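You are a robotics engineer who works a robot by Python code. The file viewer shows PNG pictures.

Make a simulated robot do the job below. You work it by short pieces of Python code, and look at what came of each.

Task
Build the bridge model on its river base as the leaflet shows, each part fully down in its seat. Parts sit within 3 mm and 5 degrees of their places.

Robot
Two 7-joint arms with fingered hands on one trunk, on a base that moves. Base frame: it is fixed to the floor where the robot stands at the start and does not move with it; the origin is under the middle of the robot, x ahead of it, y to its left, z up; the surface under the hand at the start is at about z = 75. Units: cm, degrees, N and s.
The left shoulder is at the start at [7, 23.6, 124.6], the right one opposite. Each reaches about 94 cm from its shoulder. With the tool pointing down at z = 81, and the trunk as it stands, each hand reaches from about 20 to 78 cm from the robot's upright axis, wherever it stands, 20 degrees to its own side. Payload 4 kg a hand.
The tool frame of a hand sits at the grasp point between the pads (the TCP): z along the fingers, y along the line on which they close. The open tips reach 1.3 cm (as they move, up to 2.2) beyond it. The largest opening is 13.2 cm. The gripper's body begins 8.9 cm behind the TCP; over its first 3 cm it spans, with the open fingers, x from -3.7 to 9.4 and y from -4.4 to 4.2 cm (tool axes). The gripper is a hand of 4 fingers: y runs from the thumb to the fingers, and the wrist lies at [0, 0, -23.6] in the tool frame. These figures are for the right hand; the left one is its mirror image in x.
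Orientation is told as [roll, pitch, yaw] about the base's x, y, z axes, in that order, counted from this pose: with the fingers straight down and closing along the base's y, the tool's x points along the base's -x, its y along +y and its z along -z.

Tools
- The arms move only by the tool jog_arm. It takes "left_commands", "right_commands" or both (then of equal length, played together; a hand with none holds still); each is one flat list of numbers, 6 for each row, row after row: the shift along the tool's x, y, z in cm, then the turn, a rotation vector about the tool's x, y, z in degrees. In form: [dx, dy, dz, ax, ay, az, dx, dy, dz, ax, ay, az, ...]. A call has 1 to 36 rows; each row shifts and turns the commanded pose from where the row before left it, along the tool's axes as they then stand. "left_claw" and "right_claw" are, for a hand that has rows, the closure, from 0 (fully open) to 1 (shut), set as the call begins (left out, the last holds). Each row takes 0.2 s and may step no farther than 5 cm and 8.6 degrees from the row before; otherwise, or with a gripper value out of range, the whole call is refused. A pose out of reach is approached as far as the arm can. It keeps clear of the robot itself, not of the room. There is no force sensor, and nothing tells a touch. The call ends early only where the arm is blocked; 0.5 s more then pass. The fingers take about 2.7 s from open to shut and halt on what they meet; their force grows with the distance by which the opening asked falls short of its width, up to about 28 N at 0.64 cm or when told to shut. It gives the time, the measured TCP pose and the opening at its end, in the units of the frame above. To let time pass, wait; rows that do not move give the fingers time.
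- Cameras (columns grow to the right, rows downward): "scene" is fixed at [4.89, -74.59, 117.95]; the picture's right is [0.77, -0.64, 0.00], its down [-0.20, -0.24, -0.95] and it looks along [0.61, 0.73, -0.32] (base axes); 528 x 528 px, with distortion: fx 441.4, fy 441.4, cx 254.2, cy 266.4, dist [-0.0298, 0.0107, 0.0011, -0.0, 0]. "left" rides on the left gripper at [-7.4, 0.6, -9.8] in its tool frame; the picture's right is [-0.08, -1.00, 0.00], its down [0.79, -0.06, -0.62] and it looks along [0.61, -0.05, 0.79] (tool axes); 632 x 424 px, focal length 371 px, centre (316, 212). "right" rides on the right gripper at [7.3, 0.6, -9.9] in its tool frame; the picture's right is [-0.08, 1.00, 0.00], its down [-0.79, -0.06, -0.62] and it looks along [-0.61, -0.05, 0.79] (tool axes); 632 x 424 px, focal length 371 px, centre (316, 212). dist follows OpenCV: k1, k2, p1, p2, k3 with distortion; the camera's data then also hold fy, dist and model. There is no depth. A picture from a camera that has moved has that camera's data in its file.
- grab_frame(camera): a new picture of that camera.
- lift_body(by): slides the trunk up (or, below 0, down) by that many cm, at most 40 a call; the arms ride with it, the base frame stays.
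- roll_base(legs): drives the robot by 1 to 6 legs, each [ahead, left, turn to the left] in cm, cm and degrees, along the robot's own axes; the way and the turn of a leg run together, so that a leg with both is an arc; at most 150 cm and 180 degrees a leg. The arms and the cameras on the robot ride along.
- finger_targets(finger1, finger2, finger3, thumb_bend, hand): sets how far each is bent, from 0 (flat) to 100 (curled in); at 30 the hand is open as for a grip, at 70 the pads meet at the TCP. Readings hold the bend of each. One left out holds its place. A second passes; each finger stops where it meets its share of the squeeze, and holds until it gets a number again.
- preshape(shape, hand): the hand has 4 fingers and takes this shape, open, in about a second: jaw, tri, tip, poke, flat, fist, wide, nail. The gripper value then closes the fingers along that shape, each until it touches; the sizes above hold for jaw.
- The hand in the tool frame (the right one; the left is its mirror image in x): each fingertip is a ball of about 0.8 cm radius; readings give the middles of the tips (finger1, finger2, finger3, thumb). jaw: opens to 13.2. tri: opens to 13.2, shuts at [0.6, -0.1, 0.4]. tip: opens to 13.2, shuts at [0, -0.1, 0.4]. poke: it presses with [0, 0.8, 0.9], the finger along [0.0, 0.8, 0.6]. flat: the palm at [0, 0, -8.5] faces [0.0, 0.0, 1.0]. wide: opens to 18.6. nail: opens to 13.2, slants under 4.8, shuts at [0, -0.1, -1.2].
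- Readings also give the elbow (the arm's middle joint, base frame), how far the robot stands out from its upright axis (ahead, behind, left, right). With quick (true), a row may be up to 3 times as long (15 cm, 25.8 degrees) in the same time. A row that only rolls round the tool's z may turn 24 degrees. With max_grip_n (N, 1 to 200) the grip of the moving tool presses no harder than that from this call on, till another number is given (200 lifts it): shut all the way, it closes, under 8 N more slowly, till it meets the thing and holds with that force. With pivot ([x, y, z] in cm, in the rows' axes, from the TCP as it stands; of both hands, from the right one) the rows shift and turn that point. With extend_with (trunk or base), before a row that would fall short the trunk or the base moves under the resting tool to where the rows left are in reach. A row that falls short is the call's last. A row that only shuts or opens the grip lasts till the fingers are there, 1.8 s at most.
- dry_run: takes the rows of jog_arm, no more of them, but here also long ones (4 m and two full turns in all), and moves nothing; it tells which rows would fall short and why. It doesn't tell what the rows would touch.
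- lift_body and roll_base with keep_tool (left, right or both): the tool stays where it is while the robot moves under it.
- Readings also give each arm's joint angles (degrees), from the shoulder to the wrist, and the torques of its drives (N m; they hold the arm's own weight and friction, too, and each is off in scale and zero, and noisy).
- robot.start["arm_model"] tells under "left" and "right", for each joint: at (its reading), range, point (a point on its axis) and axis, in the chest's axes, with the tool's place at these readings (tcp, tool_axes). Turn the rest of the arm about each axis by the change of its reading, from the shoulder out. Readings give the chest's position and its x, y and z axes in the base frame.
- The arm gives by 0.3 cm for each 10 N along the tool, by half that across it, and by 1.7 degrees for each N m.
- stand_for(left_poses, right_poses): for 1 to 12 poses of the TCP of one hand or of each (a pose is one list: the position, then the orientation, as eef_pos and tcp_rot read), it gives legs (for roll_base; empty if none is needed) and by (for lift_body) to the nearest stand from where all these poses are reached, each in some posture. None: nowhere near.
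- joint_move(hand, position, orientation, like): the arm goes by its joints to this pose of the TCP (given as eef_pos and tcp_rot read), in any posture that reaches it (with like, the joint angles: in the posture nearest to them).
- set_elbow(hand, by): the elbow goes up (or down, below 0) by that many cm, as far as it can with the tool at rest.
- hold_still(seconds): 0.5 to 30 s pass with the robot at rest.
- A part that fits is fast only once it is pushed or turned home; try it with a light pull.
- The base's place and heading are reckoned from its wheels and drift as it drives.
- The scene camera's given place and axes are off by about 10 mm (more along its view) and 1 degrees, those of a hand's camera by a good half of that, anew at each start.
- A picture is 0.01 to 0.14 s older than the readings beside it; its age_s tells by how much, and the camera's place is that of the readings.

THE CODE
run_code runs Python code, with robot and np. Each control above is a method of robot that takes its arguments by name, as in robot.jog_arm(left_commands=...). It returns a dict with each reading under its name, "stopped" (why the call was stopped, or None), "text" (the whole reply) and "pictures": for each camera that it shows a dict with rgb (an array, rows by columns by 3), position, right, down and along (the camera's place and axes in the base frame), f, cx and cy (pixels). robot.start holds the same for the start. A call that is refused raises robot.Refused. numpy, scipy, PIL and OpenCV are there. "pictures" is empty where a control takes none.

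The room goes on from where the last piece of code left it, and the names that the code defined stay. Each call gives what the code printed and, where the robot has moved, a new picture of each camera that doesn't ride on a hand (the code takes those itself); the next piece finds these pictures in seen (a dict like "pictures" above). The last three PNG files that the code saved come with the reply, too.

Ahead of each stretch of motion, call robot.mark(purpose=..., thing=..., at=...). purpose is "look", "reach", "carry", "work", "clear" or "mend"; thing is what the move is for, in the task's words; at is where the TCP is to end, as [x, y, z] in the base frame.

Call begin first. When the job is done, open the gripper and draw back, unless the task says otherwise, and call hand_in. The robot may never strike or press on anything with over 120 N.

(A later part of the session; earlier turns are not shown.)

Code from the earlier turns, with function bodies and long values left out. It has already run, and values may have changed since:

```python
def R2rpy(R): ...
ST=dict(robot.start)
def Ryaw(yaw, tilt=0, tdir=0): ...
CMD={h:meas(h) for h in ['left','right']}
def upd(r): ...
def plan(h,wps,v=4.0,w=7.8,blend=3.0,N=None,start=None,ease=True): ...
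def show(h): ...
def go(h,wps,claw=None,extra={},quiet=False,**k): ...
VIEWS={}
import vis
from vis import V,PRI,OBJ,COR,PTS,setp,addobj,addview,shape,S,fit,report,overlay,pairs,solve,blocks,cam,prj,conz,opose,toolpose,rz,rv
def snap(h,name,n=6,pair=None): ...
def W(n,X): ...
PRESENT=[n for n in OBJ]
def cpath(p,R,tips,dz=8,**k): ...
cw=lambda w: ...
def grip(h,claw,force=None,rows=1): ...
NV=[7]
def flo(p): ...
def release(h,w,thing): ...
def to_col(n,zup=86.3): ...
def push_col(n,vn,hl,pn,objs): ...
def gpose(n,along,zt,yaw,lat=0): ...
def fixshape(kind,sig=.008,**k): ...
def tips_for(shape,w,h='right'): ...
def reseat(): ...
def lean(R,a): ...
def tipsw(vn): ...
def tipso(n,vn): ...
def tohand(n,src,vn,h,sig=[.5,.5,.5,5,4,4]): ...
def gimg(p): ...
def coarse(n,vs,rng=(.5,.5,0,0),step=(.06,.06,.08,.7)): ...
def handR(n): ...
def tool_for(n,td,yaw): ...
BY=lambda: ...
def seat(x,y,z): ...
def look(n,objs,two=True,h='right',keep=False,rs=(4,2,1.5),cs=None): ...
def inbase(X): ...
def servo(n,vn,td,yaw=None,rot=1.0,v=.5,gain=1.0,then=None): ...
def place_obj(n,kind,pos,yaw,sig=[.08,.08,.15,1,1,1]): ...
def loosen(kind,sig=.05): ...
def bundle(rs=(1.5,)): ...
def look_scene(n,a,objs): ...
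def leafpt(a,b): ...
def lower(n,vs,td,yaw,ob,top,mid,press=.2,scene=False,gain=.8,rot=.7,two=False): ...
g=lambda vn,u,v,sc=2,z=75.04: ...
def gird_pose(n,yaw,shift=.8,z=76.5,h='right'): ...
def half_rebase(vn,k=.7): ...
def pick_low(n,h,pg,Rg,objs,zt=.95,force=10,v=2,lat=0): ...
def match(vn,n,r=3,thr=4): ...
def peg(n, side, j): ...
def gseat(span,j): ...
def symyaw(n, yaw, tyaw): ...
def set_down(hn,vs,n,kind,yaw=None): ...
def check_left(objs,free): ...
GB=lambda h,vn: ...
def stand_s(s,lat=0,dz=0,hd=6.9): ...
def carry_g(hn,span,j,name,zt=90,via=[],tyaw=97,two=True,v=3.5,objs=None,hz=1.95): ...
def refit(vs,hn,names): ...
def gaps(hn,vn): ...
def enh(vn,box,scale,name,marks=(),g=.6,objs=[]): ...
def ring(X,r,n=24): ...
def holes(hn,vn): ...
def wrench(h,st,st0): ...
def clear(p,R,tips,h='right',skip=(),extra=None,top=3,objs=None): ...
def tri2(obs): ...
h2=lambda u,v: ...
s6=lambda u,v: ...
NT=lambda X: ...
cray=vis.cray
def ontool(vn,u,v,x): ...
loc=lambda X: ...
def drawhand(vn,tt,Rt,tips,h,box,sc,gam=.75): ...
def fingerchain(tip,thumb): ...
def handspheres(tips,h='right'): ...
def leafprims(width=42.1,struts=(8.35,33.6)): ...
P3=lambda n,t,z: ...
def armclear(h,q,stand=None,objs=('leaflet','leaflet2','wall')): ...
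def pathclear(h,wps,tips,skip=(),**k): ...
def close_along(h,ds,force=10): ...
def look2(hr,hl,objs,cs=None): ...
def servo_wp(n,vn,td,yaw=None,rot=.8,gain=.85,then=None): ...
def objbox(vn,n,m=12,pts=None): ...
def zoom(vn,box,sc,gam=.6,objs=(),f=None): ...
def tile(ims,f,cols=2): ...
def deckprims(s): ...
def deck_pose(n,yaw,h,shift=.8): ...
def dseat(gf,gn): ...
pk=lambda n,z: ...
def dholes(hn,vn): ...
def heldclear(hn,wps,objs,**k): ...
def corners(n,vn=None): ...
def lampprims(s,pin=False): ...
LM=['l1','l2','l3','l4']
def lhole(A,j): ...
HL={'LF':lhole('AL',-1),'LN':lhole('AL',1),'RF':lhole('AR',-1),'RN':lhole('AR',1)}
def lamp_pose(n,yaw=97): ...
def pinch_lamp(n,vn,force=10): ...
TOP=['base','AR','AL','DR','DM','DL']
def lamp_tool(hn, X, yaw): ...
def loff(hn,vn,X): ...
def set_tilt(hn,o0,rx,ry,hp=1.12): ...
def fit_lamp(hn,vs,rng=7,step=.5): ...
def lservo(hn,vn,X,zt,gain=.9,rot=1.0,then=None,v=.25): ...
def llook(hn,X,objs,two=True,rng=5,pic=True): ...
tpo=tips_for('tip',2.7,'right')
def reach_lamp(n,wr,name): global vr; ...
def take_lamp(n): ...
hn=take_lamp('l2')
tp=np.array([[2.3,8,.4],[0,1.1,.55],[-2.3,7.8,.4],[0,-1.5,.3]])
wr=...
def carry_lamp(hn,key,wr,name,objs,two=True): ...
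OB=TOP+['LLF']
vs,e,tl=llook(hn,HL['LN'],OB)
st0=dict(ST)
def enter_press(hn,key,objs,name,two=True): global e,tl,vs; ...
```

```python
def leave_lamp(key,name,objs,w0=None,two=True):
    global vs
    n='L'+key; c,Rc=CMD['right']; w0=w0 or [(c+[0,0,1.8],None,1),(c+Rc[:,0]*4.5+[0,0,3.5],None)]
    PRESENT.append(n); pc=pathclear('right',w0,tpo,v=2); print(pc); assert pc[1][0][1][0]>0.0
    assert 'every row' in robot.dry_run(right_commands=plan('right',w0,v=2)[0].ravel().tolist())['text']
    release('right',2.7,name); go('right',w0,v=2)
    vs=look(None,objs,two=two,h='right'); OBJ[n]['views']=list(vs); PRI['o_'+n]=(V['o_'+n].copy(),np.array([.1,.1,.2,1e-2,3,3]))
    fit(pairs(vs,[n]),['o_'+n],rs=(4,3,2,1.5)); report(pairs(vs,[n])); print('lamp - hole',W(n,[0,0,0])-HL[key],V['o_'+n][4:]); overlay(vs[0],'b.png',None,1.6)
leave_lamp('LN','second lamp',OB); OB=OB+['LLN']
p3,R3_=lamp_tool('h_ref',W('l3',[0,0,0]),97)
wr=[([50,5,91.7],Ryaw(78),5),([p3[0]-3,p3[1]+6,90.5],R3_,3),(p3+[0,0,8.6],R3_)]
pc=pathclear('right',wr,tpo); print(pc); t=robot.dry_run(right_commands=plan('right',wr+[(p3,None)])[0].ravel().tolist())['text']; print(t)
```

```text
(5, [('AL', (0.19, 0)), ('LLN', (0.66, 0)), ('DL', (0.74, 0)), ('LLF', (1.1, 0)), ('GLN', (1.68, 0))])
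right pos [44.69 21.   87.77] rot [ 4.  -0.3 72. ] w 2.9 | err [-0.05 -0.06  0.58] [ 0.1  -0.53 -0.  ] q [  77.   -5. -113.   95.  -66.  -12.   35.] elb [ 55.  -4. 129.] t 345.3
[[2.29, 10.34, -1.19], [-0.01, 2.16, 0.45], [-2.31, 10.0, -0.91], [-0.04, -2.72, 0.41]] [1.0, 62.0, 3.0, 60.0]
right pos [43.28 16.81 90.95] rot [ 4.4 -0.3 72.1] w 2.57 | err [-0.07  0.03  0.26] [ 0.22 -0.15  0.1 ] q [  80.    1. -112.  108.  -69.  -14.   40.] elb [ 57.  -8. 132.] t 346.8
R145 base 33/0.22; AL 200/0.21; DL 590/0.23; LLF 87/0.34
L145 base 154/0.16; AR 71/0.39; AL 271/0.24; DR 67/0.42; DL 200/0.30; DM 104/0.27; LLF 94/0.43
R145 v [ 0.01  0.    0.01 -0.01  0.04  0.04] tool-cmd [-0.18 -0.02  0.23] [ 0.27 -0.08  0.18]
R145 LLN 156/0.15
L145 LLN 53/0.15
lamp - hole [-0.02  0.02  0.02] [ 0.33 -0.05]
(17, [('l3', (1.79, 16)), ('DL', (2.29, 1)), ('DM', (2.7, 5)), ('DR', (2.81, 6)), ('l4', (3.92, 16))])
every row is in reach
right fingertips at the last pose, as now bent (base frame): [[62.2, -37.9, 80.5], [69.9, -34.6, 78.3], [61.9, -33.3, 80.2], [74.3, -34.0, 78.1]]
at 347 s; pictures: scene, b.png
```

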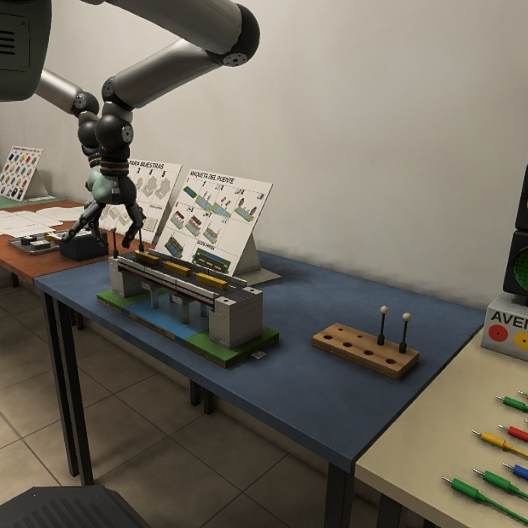

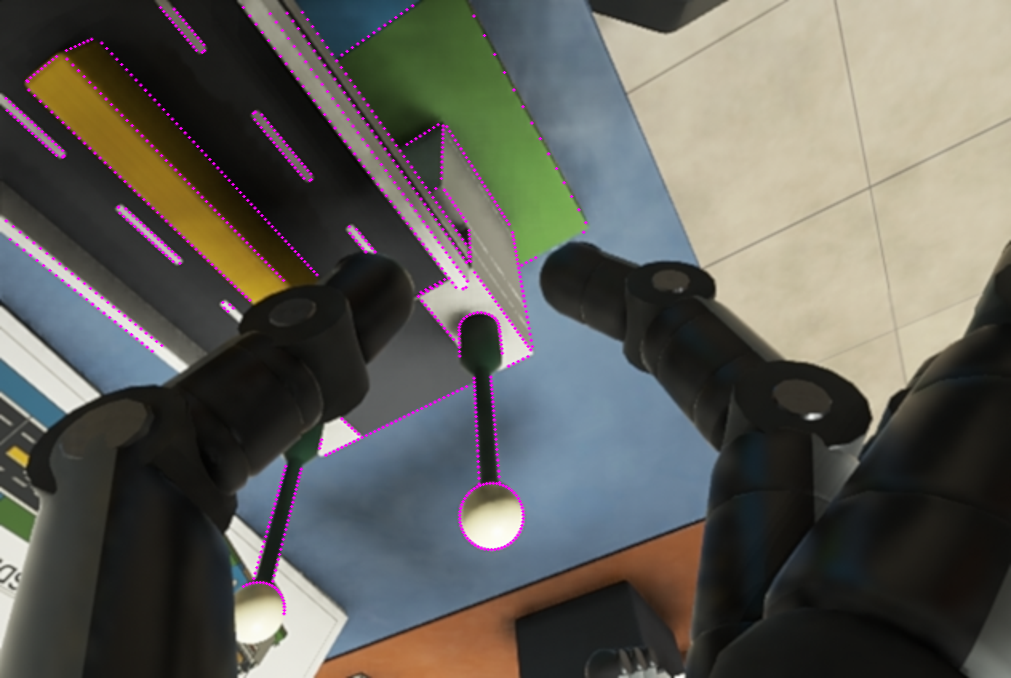

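```python
half_rebase(vs[0],.6)
reach_lamp('l3',wr,'third lamp')
hn=take_lamp('l3'); c=CMD['right'][0]
for yaw in (105,112,119):
    ph,Rh=lamp_tool(hn,HL['RF']+[0,0,1.55],yaw); print(yaw,cpath(ph-[0,0,1.55],Rh,tp,dz=2.5,objs=['DR','AR']),cpath(ph-[0,0,1.55],Rh,tpo,dz=2.5,objs=['DR','AR']))
ph,Rh=lamp_tool(hn,HL['RF']+[0,0,1.55],113)
wr=[(c+[0,0,5],None,3),([68,-27,89.5],Ryaw(103),4),([ph[0]+1,ph[1]-2.5,91],Rh,1.5),([ph[0],ph[1],90.3],None,.7),(ph,None)]
print(pathclear('right',wr,tp)); print(robot.dry_run(right_commands=plan('right',wr+[(ph-[0,0,1.7],None),(ph+[0,0,.3],None),(ph+Rh[:,0]*4.5+[0,0,2],None)])[0].ravel().tolist())['text'])
```

```text
right pos [ 72.07 -34.47  87.17] rot [ 4.2 -0.1 96.9] w 2.57 | err [-0.08 -0.13  0.04] [ 0.08  0.21 -0.1 ] q [  83.   50. -122.   64.  -58.   13.  -72.] elb [ 50. -37. 134.] t 351.2
R146 rack 123/0.08; l3 114/0.20; l4 48/0.16
R146 v [ 0.03  0.04  0.    0.04 -0.   -0.03] tool-cmd [ 0.01 -0.08  0.01] [ 0.09  0.23 -0.05]
[[-2.23 -0.35  9.94]
 [ 2.15  0.23  9.71]]
right pos [ 71.98 -34.26  78.53] rot [ 4.3 -0.1 96.9] w 2.57 | err [-0.17  0.08 -0.08] [ 0.06  0.31 -0.1 ] q [  71.   41. -122.   48.  -49.   18.  -74.] elb [ 51. -32. 128.] t 352.8
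R147 rack 80/0.07; l3 143/0.25; l4 109/0.35
R147 v [ 0.08 -0.03  0.01 -0.    0.01  0.02] tool-cmd [-0.04  0.01 -0.  ] [ 0.09  0.29 -0.05]
[[-2.27 -0.25  1.42]
 [ 2.11  0.32  1.18]] 2.57
trim [ 0.05 -0.01 -0.12]
right pos [ 72.08 -34.39  78.46] rot [ 4.2 -0.1 96.9] w 1.46 | err [-0.12 -0.04 -0.05] [ 0.08  0.21 -0.1 ] q [  71.   41. -122.   47.  -49.   18.  -74.] elb [ 51. -32. 128.] t 353.7
[[2.29, 10.34, -1.19], [0.12, 1.26, 0.5], [-2.36, 9.88, -0.92], [-0.01, -2.09, 0.46]] [1.0, 67.0, 4.0, 64.0]
R148 rack 105/0.08; l4 117/0.27
R148 v [ 0.06 -0.03  0.01  0.03  0.03 -0.02] tool-cmd [-0.03  0.01 -0.09] [ 0.11  0.18 -0.02]
foot in tool [-0.   -0.15  1.51]
105 [('AR', 0.22), ('DR', 0.33), ('table', 11.03)] [('AR', 0.29), ('DR', 1.37), ('table', 10.9)]
112 [('AR', 0.22), ('DR', 0.95), ('table', 11.03)] [('AR', 0.29), ('DR', 1.13), ('table', 10.9)]
119 [('AR', 0.21), ('DR', 0.77), ('table', 11.03)] [('AR', 0.29), ('DR', 0.88), ('table', 10.9)]
(10, [('rack', (1.18, 0)), ('DR', (1.47, 9)), ('AR', (1.74, 9)), ('table', (3.04, 0)), ('l4', (3.06, 0))])
every row is in reach
right fingertips at the last pose, as now bent (base frame): [[50.7, -24.7, 91.7], [57.2, -19.5, 90.5], [50.0, -20.0, 91.1], [59.9, -18.4, 90.4]]
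at 358 s; pictures: scene, a.png
```

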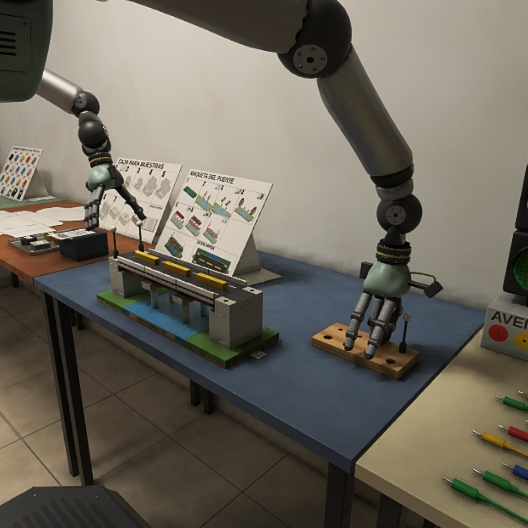

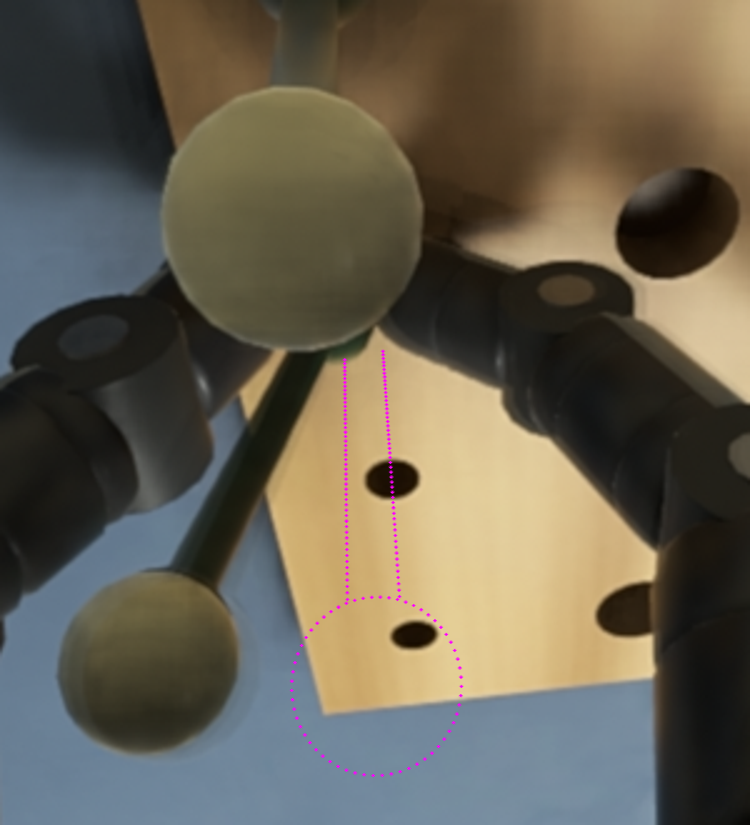

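```python
r=upd(robot.hold_still(seconds=.5)); show('right'); print(ST['right_fingertips'],ST['right_bend'],ST['right_joint torques'])
print(VIEWS['R147']['st']['right_joint torques'],wrench('right',ST,VIEWS['R147']['st']))
vs=look(None,['rack','l4'],two=False,h='right'); sn='S%d'%NV[0]; snap('scene',sn,12,pair=vs[0])
t,R=toolpose(vs[0]); print('foot in tool',R.T@(W('l3',[0,0,0])-t)); print(tipso('l3',vs[0]))
zoom(vs[0],(130,40,430,390),3.5,.6,f='a.png'); q=prj(cam(sn),t); zoom(sn,(int(q[0]-45),int(q[1]-55),int(q[0]+45),int(q[1]+30)),12,.55,f='b.png');
```

```text
right pos [ 72.08 -34.41  78.44] rot [ 4.  -0.2 96.8] w 1.17 | err [-0.12 -0.06 -0.07] [ 0.2   0.02 -0.2 ] q [  71.   41. -122.   47.  -49.   18.  -74.] elb [ 51. -32. 128.] t 360.8
[[2.28, 8.87, -0.13], [0.01, 0.86, 0.55], [-2.3, 7.68, 0.41], [-0.01, -2.09, 0.46]] [15.0, 70.0, 27.0, 63.0] [18.34, 4.0, 4.34, -2.31, -0.56, 0.08, 0.07]
[17.81, 4.14, 4.17, -2.86, -0.22, -0.03, 0.04] (array([-1.11,  0.4 ,  2.08]), array([ 0.53, -0.14,  0.17,  0.55, -0.34,  0.11,  0.03]))
R149 rack 107/0.07; l4 118/0.37
R149 v [ 0.07 -0.01  0.02 -0.02  0.06  0.02] tool-cmd [-0.02  0.01 -0.09] [ 0.11  0.12 -0.03]
foot in tool [-0.   -0.14  1.51]
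[[-8.53 -3.35  2.26]
 [-0.92 -0.13  1.02]
 [-7.95  1.34  1.65]
 [ 2.    0.25  0.91]]
at 368 s; pictures: scene, a.png, b.png
```

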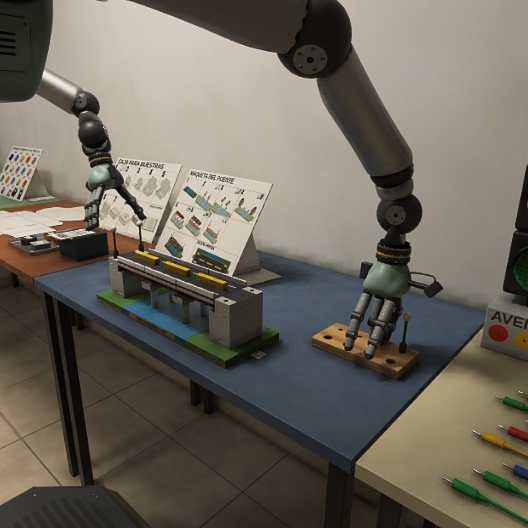

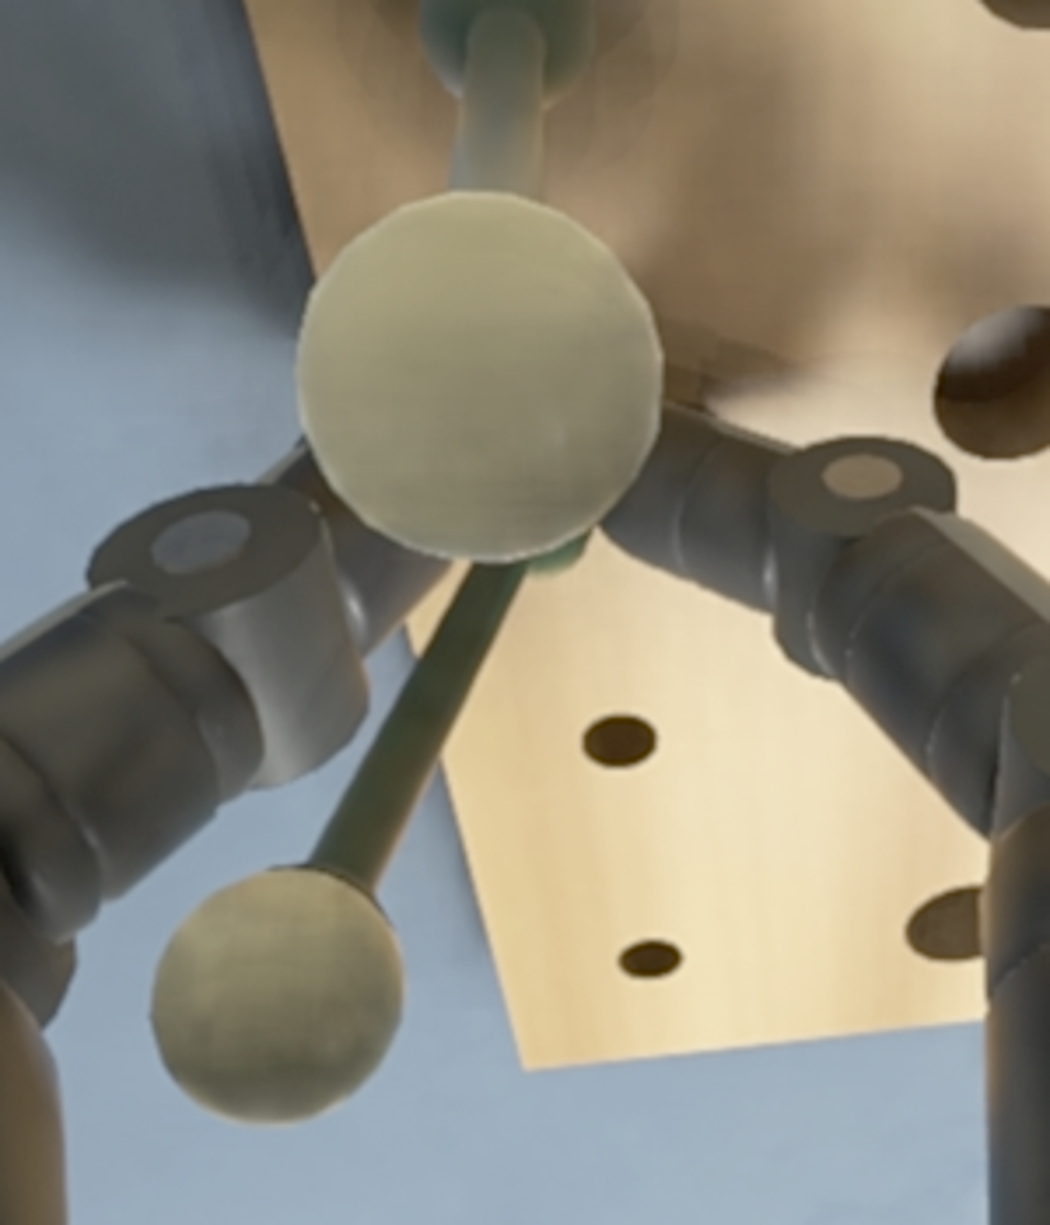

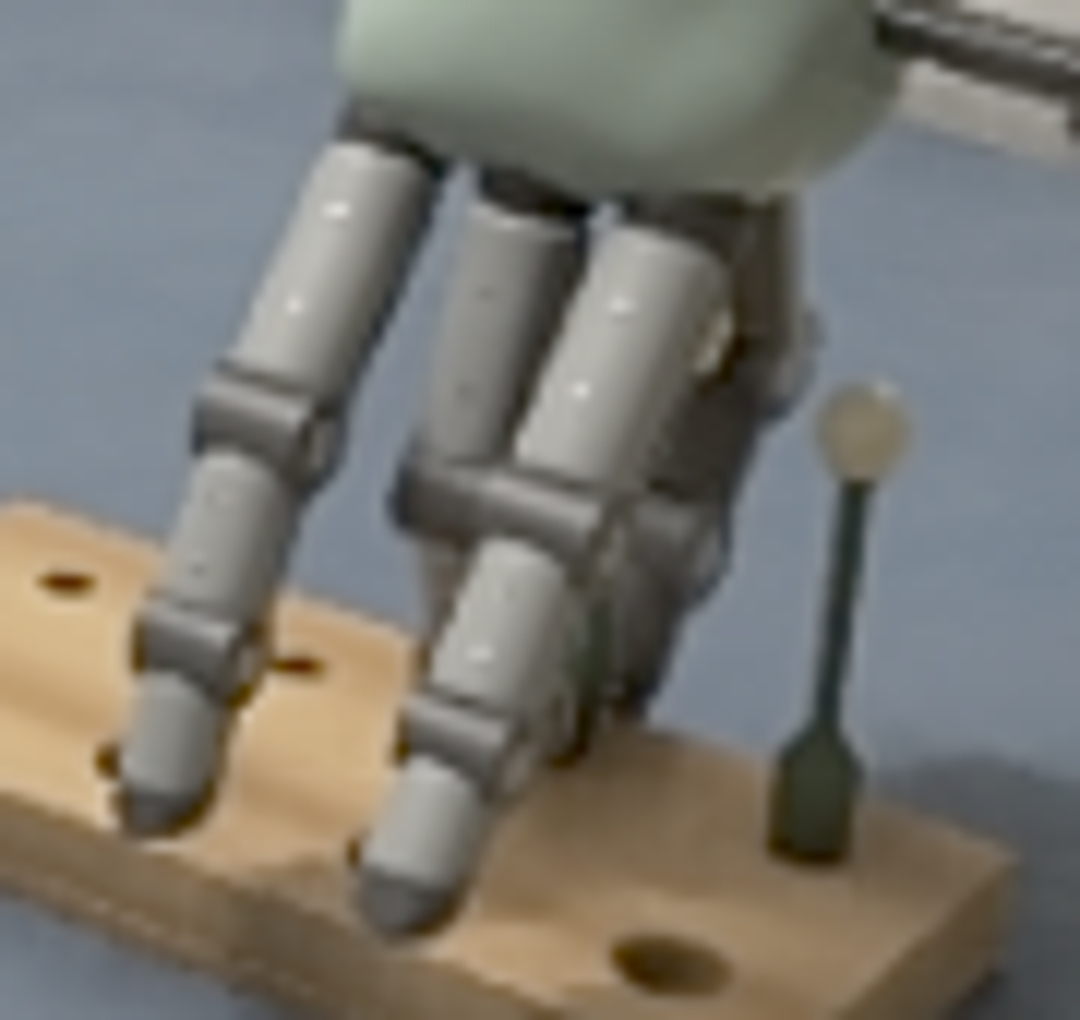

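```python
foot0=W('l3',[0,0,0]).copy(); o3=V['o_l3'].copy()
addobj('t3','lamp2',o3+[0,0,.2,0,-2.1,17],[vs[0]],fix=[.3,.3,.4,1e-2,5,5])
# globe centre from the picture
t,R=toolpose(vs[0]); C=cam(vs[0]); o,d=cray(vs[0],130+277/3.5-.36,40+995/3.5-.36); d/=np.linalg.norm(d)
for L in (8.2,8.6,9,9.4):
    G=o+d*L; print(L,np.round(G-foot0,2),round(np.linalg.norm(G-foot0),2))
best=None
for rx in np.arange(-6,3,1.):
  for ry in np.arange(12,24,1.):
    for dz in (0,.15,.3,.45):
        V['o_t3'][:]=o3+[0,0,dz,0,rx,ry]; q=prj(C,W('t3',[0,0,S('lamp2')['gz']])); er=np.linalg.norm(q-[130+277/3.5-.36,40+995/3.5-.36])+abs(dz-.2)
        if best is None or er<best[0]: best=(er,V['o_t3'].copy())
V['o_t3']=best[1]; PRI['o_t3'][0][:]=best[1]; print(best)
fit(pairs([vs[0]],['t3']),['o_t3'],rs=(5,3,2,1.5)); report(pairs([vs[0]],['t3'])); print(V['o_t3']-o3,vis.COV['o_t3']); print('pin tip',W('t3',[0,0,-1])-foot0,'tips',tipso('t3',vs[0])[[1,3]])
zoom(vs[0],(130,40,430,390),3.5,.6,objs=['t3'],f='a.png');
```

```text
8.2 [ 1.91 -0.32  6.98] 7.25
8.6 [ 1.99 -0.01  6.75] 7.04
9 [2.07 0.31 6.52] 6.85
9.4 [2.14 0.63 6.29] 6.68
(np.float64(1.4251218487447543), array([ 72.21, -34.33,   2.02,   0.  ,   1.97,  16.06]))
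R149 t3 139/0.16
[ 0.05 -0.19  0.13  0.    0.83 15.17] [0.08 0.18 0.03 0.01 1.52 0.66]
pin tip [-0.21 -0.17 -0.84] tips [[-1.18  0.07  0.61]
 [ 1.68  0.45  1.25]]
at 368 s; pictures: a.png
```

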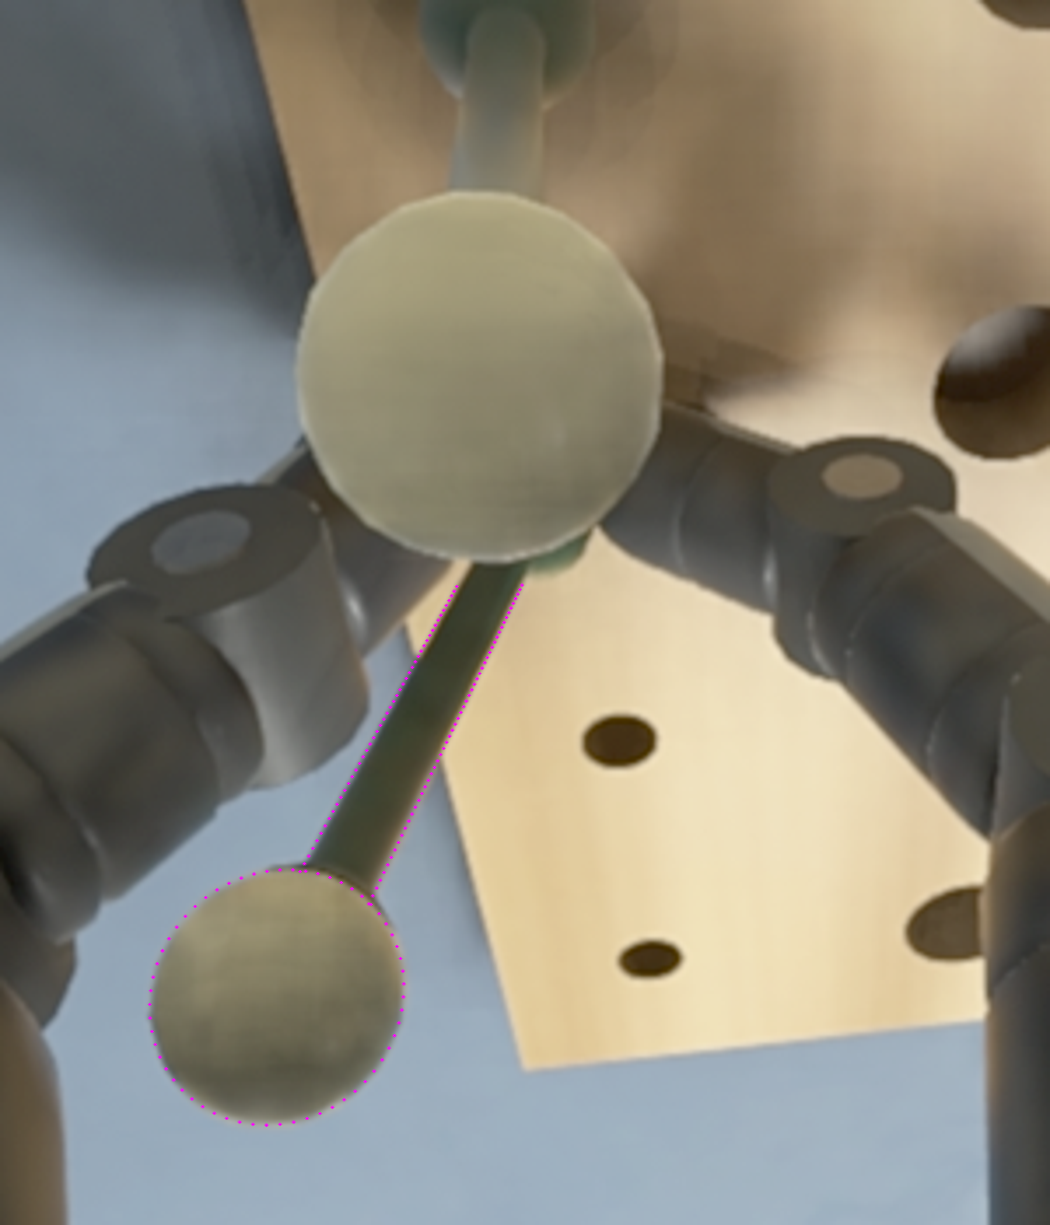

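```python
del OBJ['t3']; PRESENT.append('l3')
robot.mark(purpose="mend",thing="third lamp",at=flo(CMD['right'][0]+[0,0,.2]))
R=CMD['right'][1]; d=np.array([0,0,.2]); rows=[0.]*6+[*(R.T@d),0,0,0]; CMD['right']=(CMD['right'][0]+d,R)
r=upd(robot.jog_arm(right_commands=rows,right_claw=cw(2.4))); show('right'); print(ST['right_fingertips'],ST['right_bend'])
vr=look(None,['rack','l4'],two=False,h='right')
addobj('l3','lamp2',o3,[vr[0]],fix=[.03,.03,.03,1e-2,5,5]); fit(pairs(vr,['l3']),['o_l3'],rs=(5,3,2,1.5)); report(pairs(vr,['l3'])); print(V['o_l3']-o3); print(tipso('l3',vr[0])[[1,3]])
zoom(vr[0],(130,40,430,390),3,.6,objs=['l3','l4'],f='a.png');
```

```text
right pos [ 72.09 -34.29  78.58] rot [ 4.3 -0.1 96.8] w 2.36 | err [-0.11  0.06 -0.13] [ 0.06  0.31 -0.2 ] q [  71.   41. -122.   48.  -50.   18.  -74.] elb [ 51. -32. 128.] t 369.9
[[2.4, 9.63, -0.66], [-0.02, 2.01, 0.64], [-2.3, 10.22, -1.27], [-0.02, -2.16, 0.38]] [7.0, 62.0, 1.0, 63.0]
R150 rack 107/0.07; l4 112/0.35
R150 v [ 0.09 -0.    0.01  0.03  0.    0.03] tool-cmd [-0.04  0.04 -0.06] [ 0.07  0.3  -0.09]
R150 l3 12/0.41
[ 0.01  0.   -0.01  0.    3.47 -0.83]
[[-2.09 -0.13  1.29]
 [ 2.06  0.37  1.15]]
at 370 s; pictures: scene, a.png
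```

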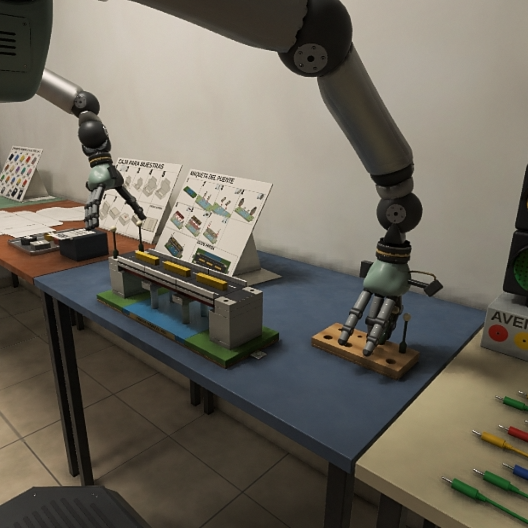

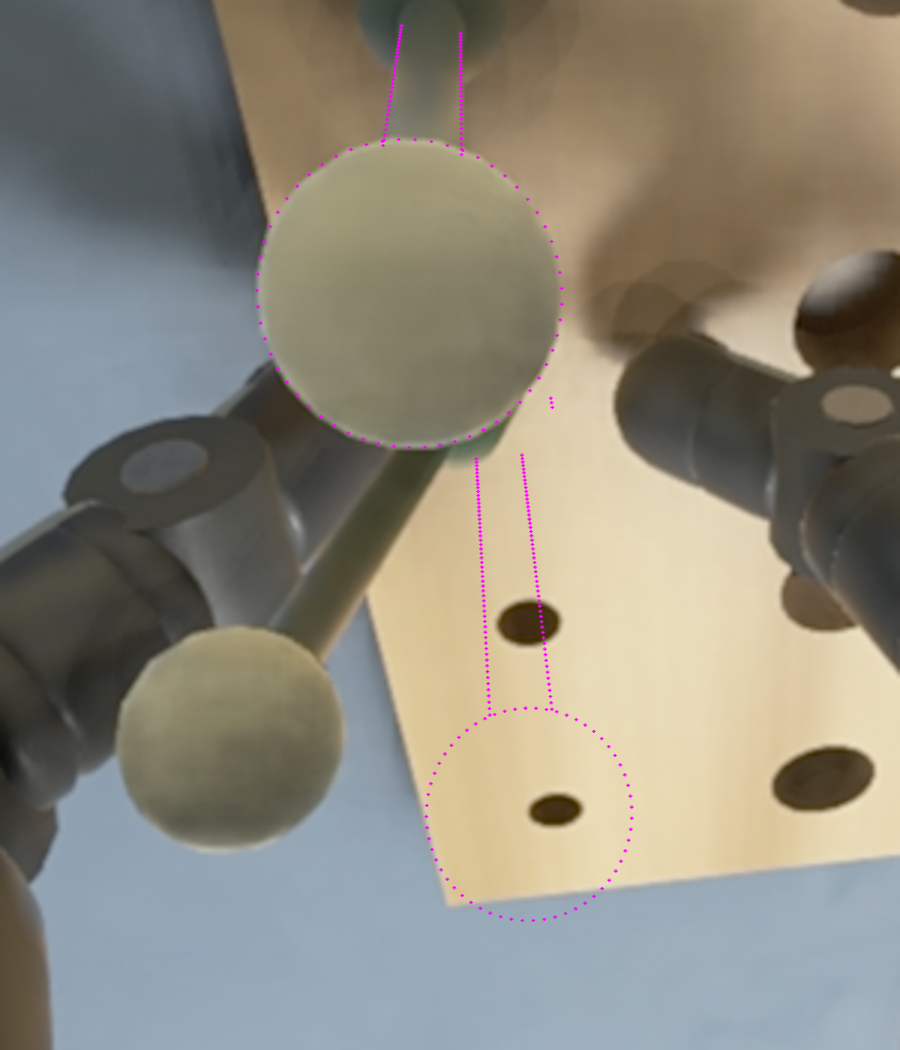

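```python
def fit_leaning(vn,uv,n='l3'):
    C=cam(vn); best=None
    for rx in np.arange(-25,25,1.):
        for ry in np.arange(-25,25,1.):
            tl_=np.radians(np.hypot(rx,ry)); V['o_'+n][:]=o3+[0,0,.63*np.sin(tl_),0,rx,ry]; er=np.linalg.norm(prj(C,W(n,[0,0,S('lamp2')['gz']]))-uv)
            if best is None or er<best[0]: best=(er,V['o_'+n].copy())
    addobj(n,'lamp2',best[1],[vn],fix=[.08,.08,.1,1e-2,5,5]); fit(pairs([vn],[n]),['o_'+n],rs=(5,3,2,1.5)); report(pairs([vn],[n]))
    print(V['o_'+n]-o3,vis.COV['o_'+n]); print('axis',opose(n)[1][:,2],'globe',W(n,[0,0,7.06])-foot0,'tips in lamp',tipso(n,vn)[[1,3]])
vr=look(None,['rack','l4'],two=False,h='right')
fit_leaning(vr[0],np.array([130+231/3-.33,40+739/3-.33]))
zoom(vr[0],(130,40,430,390),3,.6,objs=['l3','l4'],f='a.png'); sn='S%d'%NV[0]; snap('scene',sn,12,pair=vr[0]); q=prj(cam(sn),toolpose(vr[0])[0]); zoom(sn,(int(q[0]-45),int(q[1]-55),int(q[0]+45),int(q[1]+30)),12,.55,f='b.png',objs=['l3']);
print(clear(*toolpose(vr[0]),np.array(ST['right_fingertips']),objs=['l3','l4','rack']))
```

```text
R151 rack 107/0.08; l4 114/0.35
R151 v [ 0.09 -0.    0.01  0.03  0.    0.03] tool-cmd [-0.04  0.04 -0.06] [ 0.07  0.3  -0.09]
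R151 l3 119/0.29
[ 0.11 -0.04  0.12  0.    8.79 14.5 ] [0.04 0.07 0.03 0.01 0.6  0.37]
axis [ 0.25 -0.15  0.96] globe [ 1.87 -1.1   6.88] tips in lamp [[-2.41 -0.04  0.55]
 [ 1.62  0.53  1.46]]
[('l3', 0.12), ('rack', 0.25), ('table', 2.11)]
at 370 s; pictures: a.png, b.png
```

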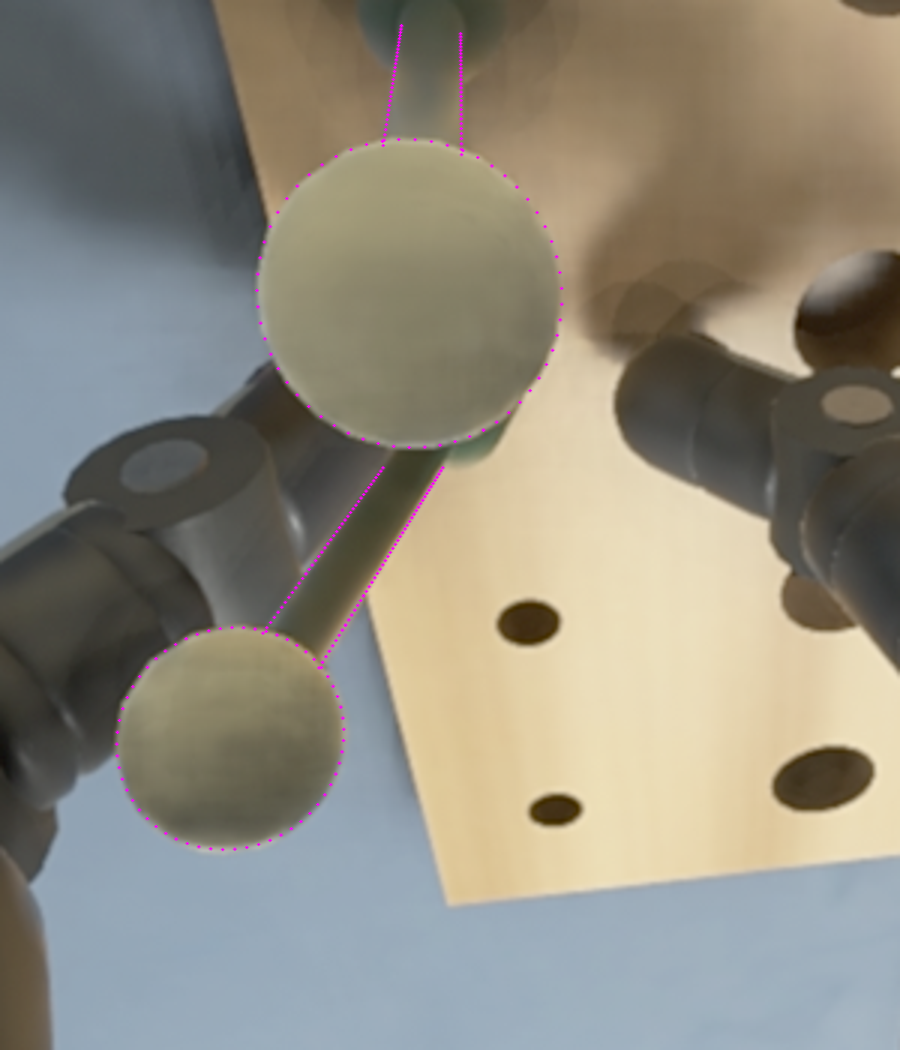

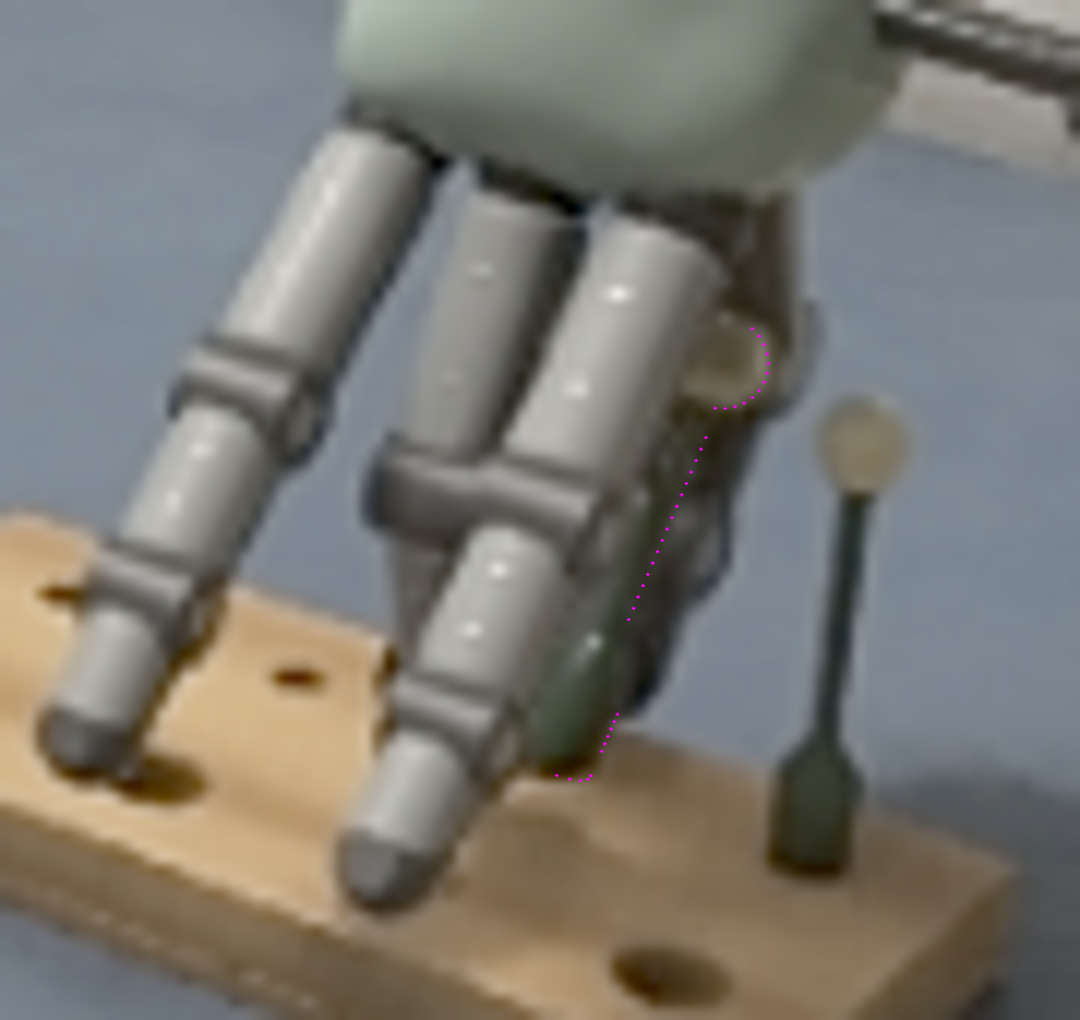

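```python
half_rebase(vr[0],.8)
V['o_h_ref'][:]=[0,-.17,-1.66,0,-2.7,0]
ax3=opose('l3')[1][:,2]; az=np.degrees(np.arctan2(ax3[1],ax3[0])); print(az)
pm_,Rm_=lamp_tool('h_ref',foot0,az+90); print(pm_-CMD['right'][0],R2rpy(Rm_))
w=[(pm_+[0,0,.03],Rm_)]
print(pathclear('right',w,tips_for('tip',3.2,'right'),w=5)); print(robot.dry_run(right_commands=plan('right',w,w=5)[0].ravel().tolist())['text'])
for wd in (3.2,1.8,1.2): print(wd,np.round((tips_for('tip',wd,'right')[[1,3]]@Rm_.T+pm_-foot0),2).tolist())
```

```text
-31.00808466643674
[-0.03  0.03 -0.08] [ 2.7   0.   58.99]
(9, [('rack', (0.25, 4)), ('l3', (0.35, 7)), ('l4', (1.87, 8)), ('table', (2.11, 0)), ('base', (9.4, 8))])
every row is in reach
right fingertips at the last pose, as now bent (base frame): [[62.7, -31.4, 79.7], [70.4, -33.3, 78.1], [64.6, -27.1, 80.3], [74.0, -35.5, 78.1]]
3.2 [[-2.16, 1.3, 1.23], [2.12, -1.27, 1.18]]
1.8 [[-1.56, 0.94, 1.2], [1.52, -0.91, 1.21]]
1.2 [[-1.3, 0.78, 1.18], [1.26, -0.76, 1.22]]
at 370 s; pictures: scene
```

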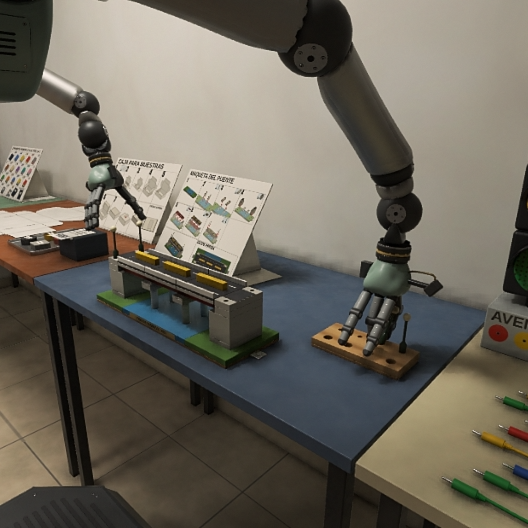

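```python
c=CMD['right'][0]; w=[([c[0],c[1],pm_[2]+.25],None,0),(pm_+[0,0,.25],Rm_,0),(pm_+[0,0,.08],None)]
go('right',w,claw=cw(3.2),w=5,v=.3)
vr=look(None,['rack','l4'],two=False,h='right'); OBJ['l3']['views']=list(vr); PRI['o_l3']=(V['o_l3'].copy(),np.array([.08,.08,.1,1e-2,5,5]))
fit(pairs(vr,['l3']),['o_l3'],rs=(5,3,2,1.5)); report(pairs(vr,['l3'])); print(V['o_l3']-o3); print(np.round(tipsw(vr[0])[[1,3]]-foot0,2),ST['right_fingertips'])
zoom(vr[0],(130,40,430,390),3,.6,objs=['l3','l4'],f='a.png');
```

```text
right pos [ 72.03 -34.43  78.7 ] rot [ 2.6  0.  59. ] w 3.08 | err [-0.1  -0.15  0.05] [-0.05 -0.09  0.01] q [  66.   45. -109.   49.  -53.   11.  -43.] elb [ 50. -34. 127.] t 372.1
R152 rack 95/0.07; l4 173/0.37
R152 v [ 0.13 -0.01  0.05 -0.01 -0.03  0.  ] tool-cmd [-0.   -0.11  0.1 ] [-0.02 -0.22  0.06]
R152 l3 182/0.21
[ 0.13 -0.05  0.11  0.    8.66 14.94]
[[-2.14  1.18  1.37]
 [ 2.12 -1.35  1.34]] [[2.29, 9.44, -0.65], [-0.01, 2.38, 0.58], [-2.3, 10.22, -1.27], [-0.03, -2.57, 0.39]]
at 372 s; pictures: scene, a.png
```

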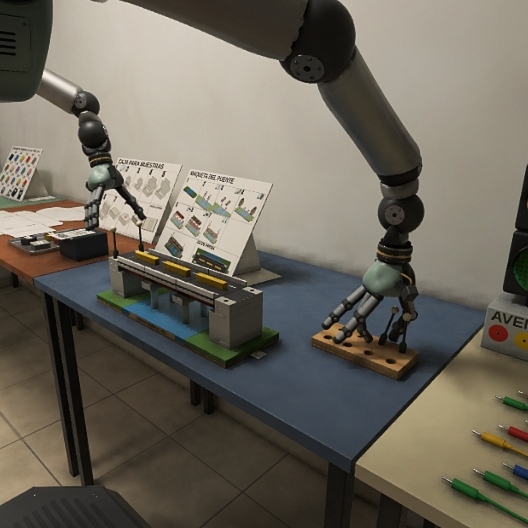

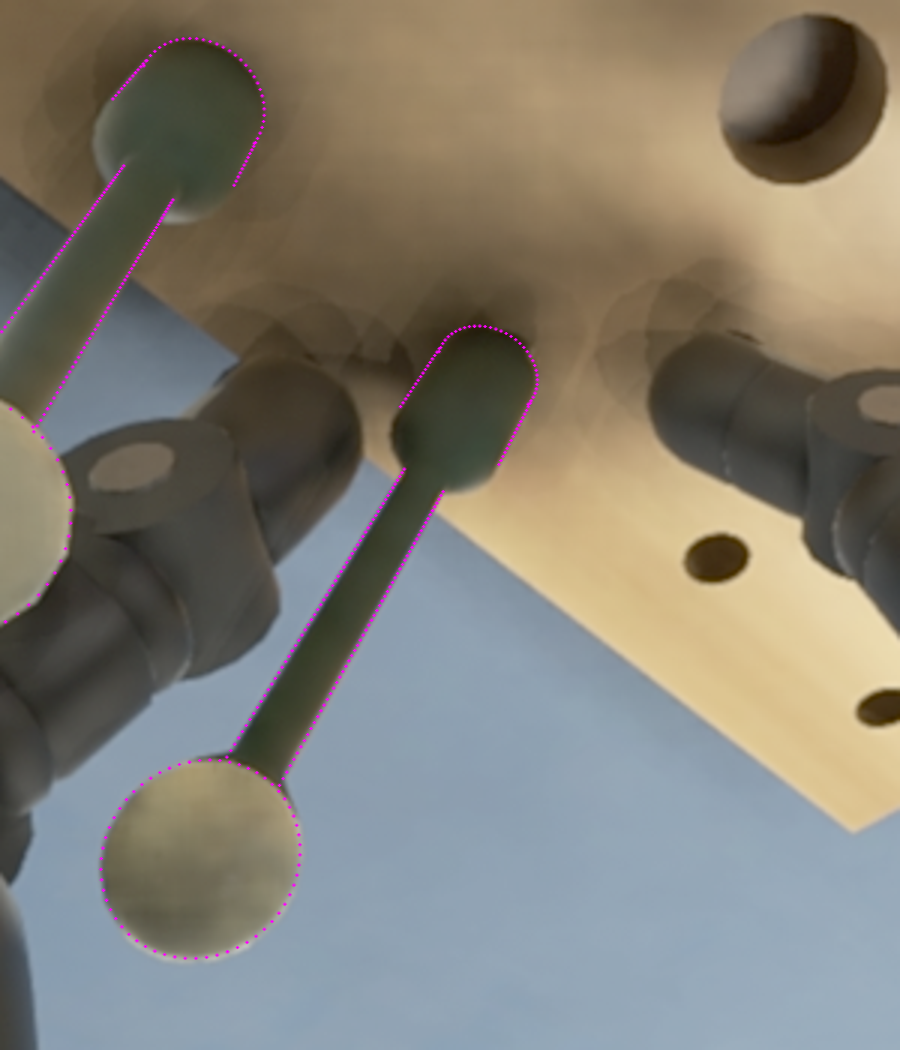

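```python
R=CMD['right'][1]; d=np.array([.035,.06,-.06]); rows=[*(R.T@d),0,0,0]+[0.]*6; CMD['right']=(CMD['right'][0]+d,R)
r=upd(robot.jog_arm(right_commands=rows,right_claw=cw(1.65))); show('right'); print(ST['right_fingertips'])
vr=look(None,['rack','l4'],two=False,h='right'); print(np.round(tipsw(vr[0])[[1,3]]-foot0,2))
addobj('l3','lamp2',o3,[vr[0]],fix=[.08,.08,.05,1e-2,5,5]); zoom(vr[0],(130,40,430,390),3,.6,objs=['l3','l4'],f='a.png');
```

```text
right pos [ 72.1  -34.39  78.56] rot [ 2.4 -0.1 59. ] w 1.71 | err [-0.07 -0.17 -0.03] [-0.07 -0.31  0.01] q [  66.   45. -109.   48.  -53.   11.  -43.] elb [ 50. -34. 127.] t 373.4
[[2.32, 10.06, -1.02], [0.07, 1.48, 0.49], [-2.32, 10.09, -1.1], [0.0, -1.84, 0.39]]
R153 rack 89/0.03; l4 176/0.44
R153 v [ 0.06  0.02  0.03 -0.01  0.01  0.05] tool-cmd [ 0.02 -0.12  0.05] [-0.02 -0.27  0.17]
[[-1.35  0.7   1.31]
 [ 1.54 -0.94  1.27]]
at 374 s; pictures: scene, a.png
```

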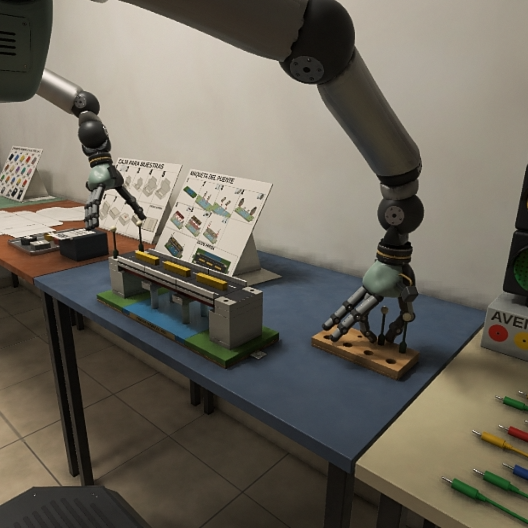

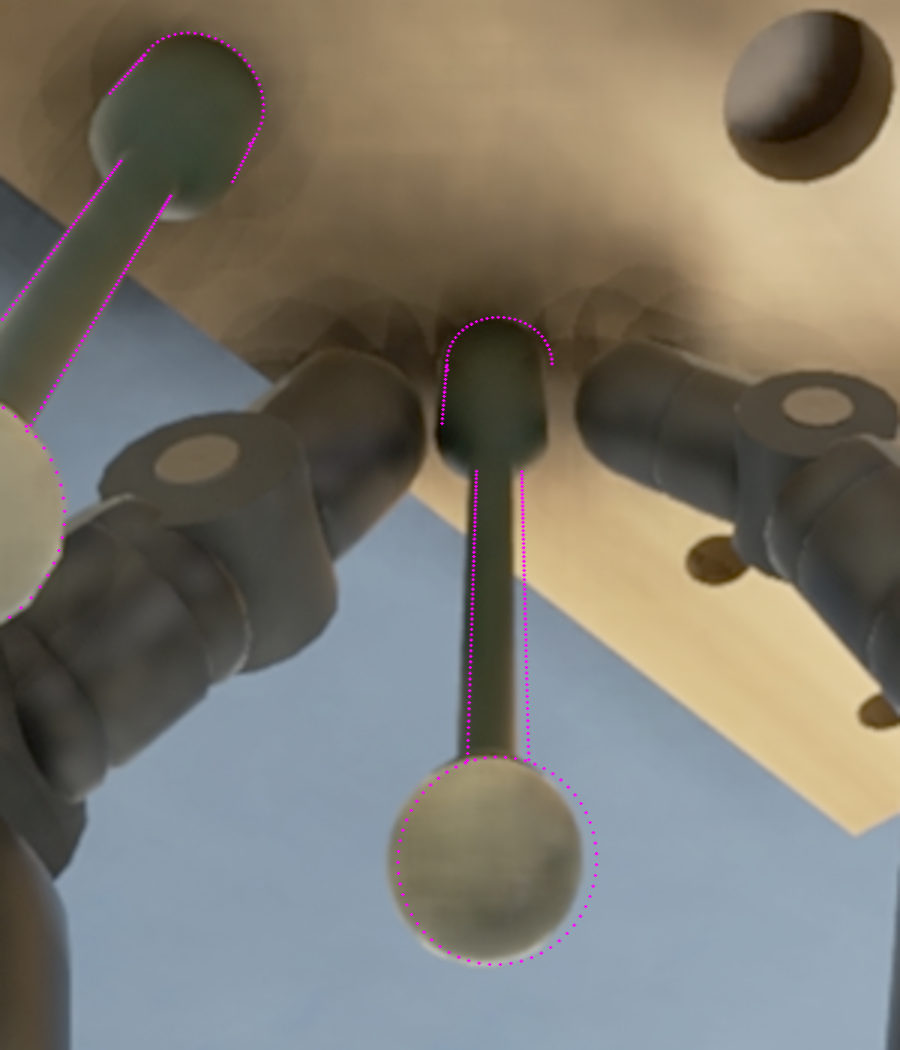

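```python
fit(pairs(vr,['l3']),['o_l3'],rs=(5,3,2,1.5)); print(V['o_l3']-o3,tipso('l3',vr[0])[[1,3]])
robot.mark(purpose="reach",thing="third lamp",at=flo(CMD['right'][0]))
grip('right',1.0,10,rows=3)
def in_hand_lamp(n):
    hn='h_'+n
    if n in PRESENT: PRESENT.remove(n)
    vs=look(None,['rack']+[m for m in LM if m in PRESENT],two=False,h='right'); t,R=toolpose(vs[0]); X=R.T@(W(n,[0,0,0])-t); print('foot in tool',X)
    addobj(hn,'lamph',[*(vis.FLIP@X),0,-3,0],[],fix=[.06,.1,.05,1e-2,4,4],hand='right'); OBJ[hn]['kind']='lamp2'
    fit_lamp(hn,vs,6); OBJ[hn]['kind']='lamph'; print('tilt',np.degrees(opose(hn,vs[0])[1][:2,2])); zoom(vs[0],(130,40,430,390),2.6,.6,objs=[hn],f='a.png')
    return hn
hn=in_hand_lamp('l3'); c=CMD['right'][0]
ph,Rh=lamp_tool(hn,HL['RF']+[0,0,1.55],113)
wr=[(c+[0,0,5],None,3),([68,-27,89.5],Ryaw(80),4),([ph[0]+1,ph[1]-2.5,91],Rh,1.5),([ph[0],ph[1],90.3],None,.7),(ph,None)]
print(pathclear('right',wr,tp)); print(robot.dry_run(right_commands=plan('right',wr+[(ph-[0,0,1.7],None),(ph+[0,0,.3],None),(ph+Rh[:,0]*4.5+[0,0,2],None)])[0].ravel().tolist())['text'])
```

```text
[ 0.08 -0.05 -0.04  0.   -0.13  0.07] [[-1.43  0.74  1.35]
 [ 1.45 -0.9   1.31]]
right pos [ 72.1  -34.39  78.55] rot [ 2.4 -0.1 59. ] w 0.87 | err [-0.07 -0.17 -0.04] [-0.07 -0.31  0.01] q [  66.   45. -109.   48.  -53.   11.  -43.] elb [ 50. -34. 127.] t 375.0
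[[2.28, 9.09, -0.25], [-0.03, 0.93, 0.35], [-2.2, 9.03, -0.22], [0.01, -1.19, 0.31]] [13.0, 69.0, 14.0, 68.0]
R154 rack 82/0.04; l4 181/0.43
R154 v [ 0.07  0.03  0.03 -0.01  0.01  0.05] tool-cmd [ 0.02 -0.11  0.04] [-0.02 -0.28  0.17]
foot in tool [-0.01 -0.18  1.77]
R154 h_l3 132/0.24
h_l3 [-0.05  0.04 -1.7   0.   -4.57  1.44] [0.08 0.02 0.02 0.01 0.16 0.7 ]
tilt [-1.15  2.22]
(11, [('rack', (1.3, 0)), ('DR', (1.58, 10)), ('AR', (1.94, 10)), ('l4', (2.06, 1)), ('table', (3.16, 0))])
every row is in reach
right fingertips at the last pose, as now bent (base frame): [[50.7, -24.8, 92.0], [57.2, -19.5, 90.7], [49.0, -20.5, 92.0], [59.3, -18.7, 90.6]]
at 375 s; pictures: scene, a.png
```

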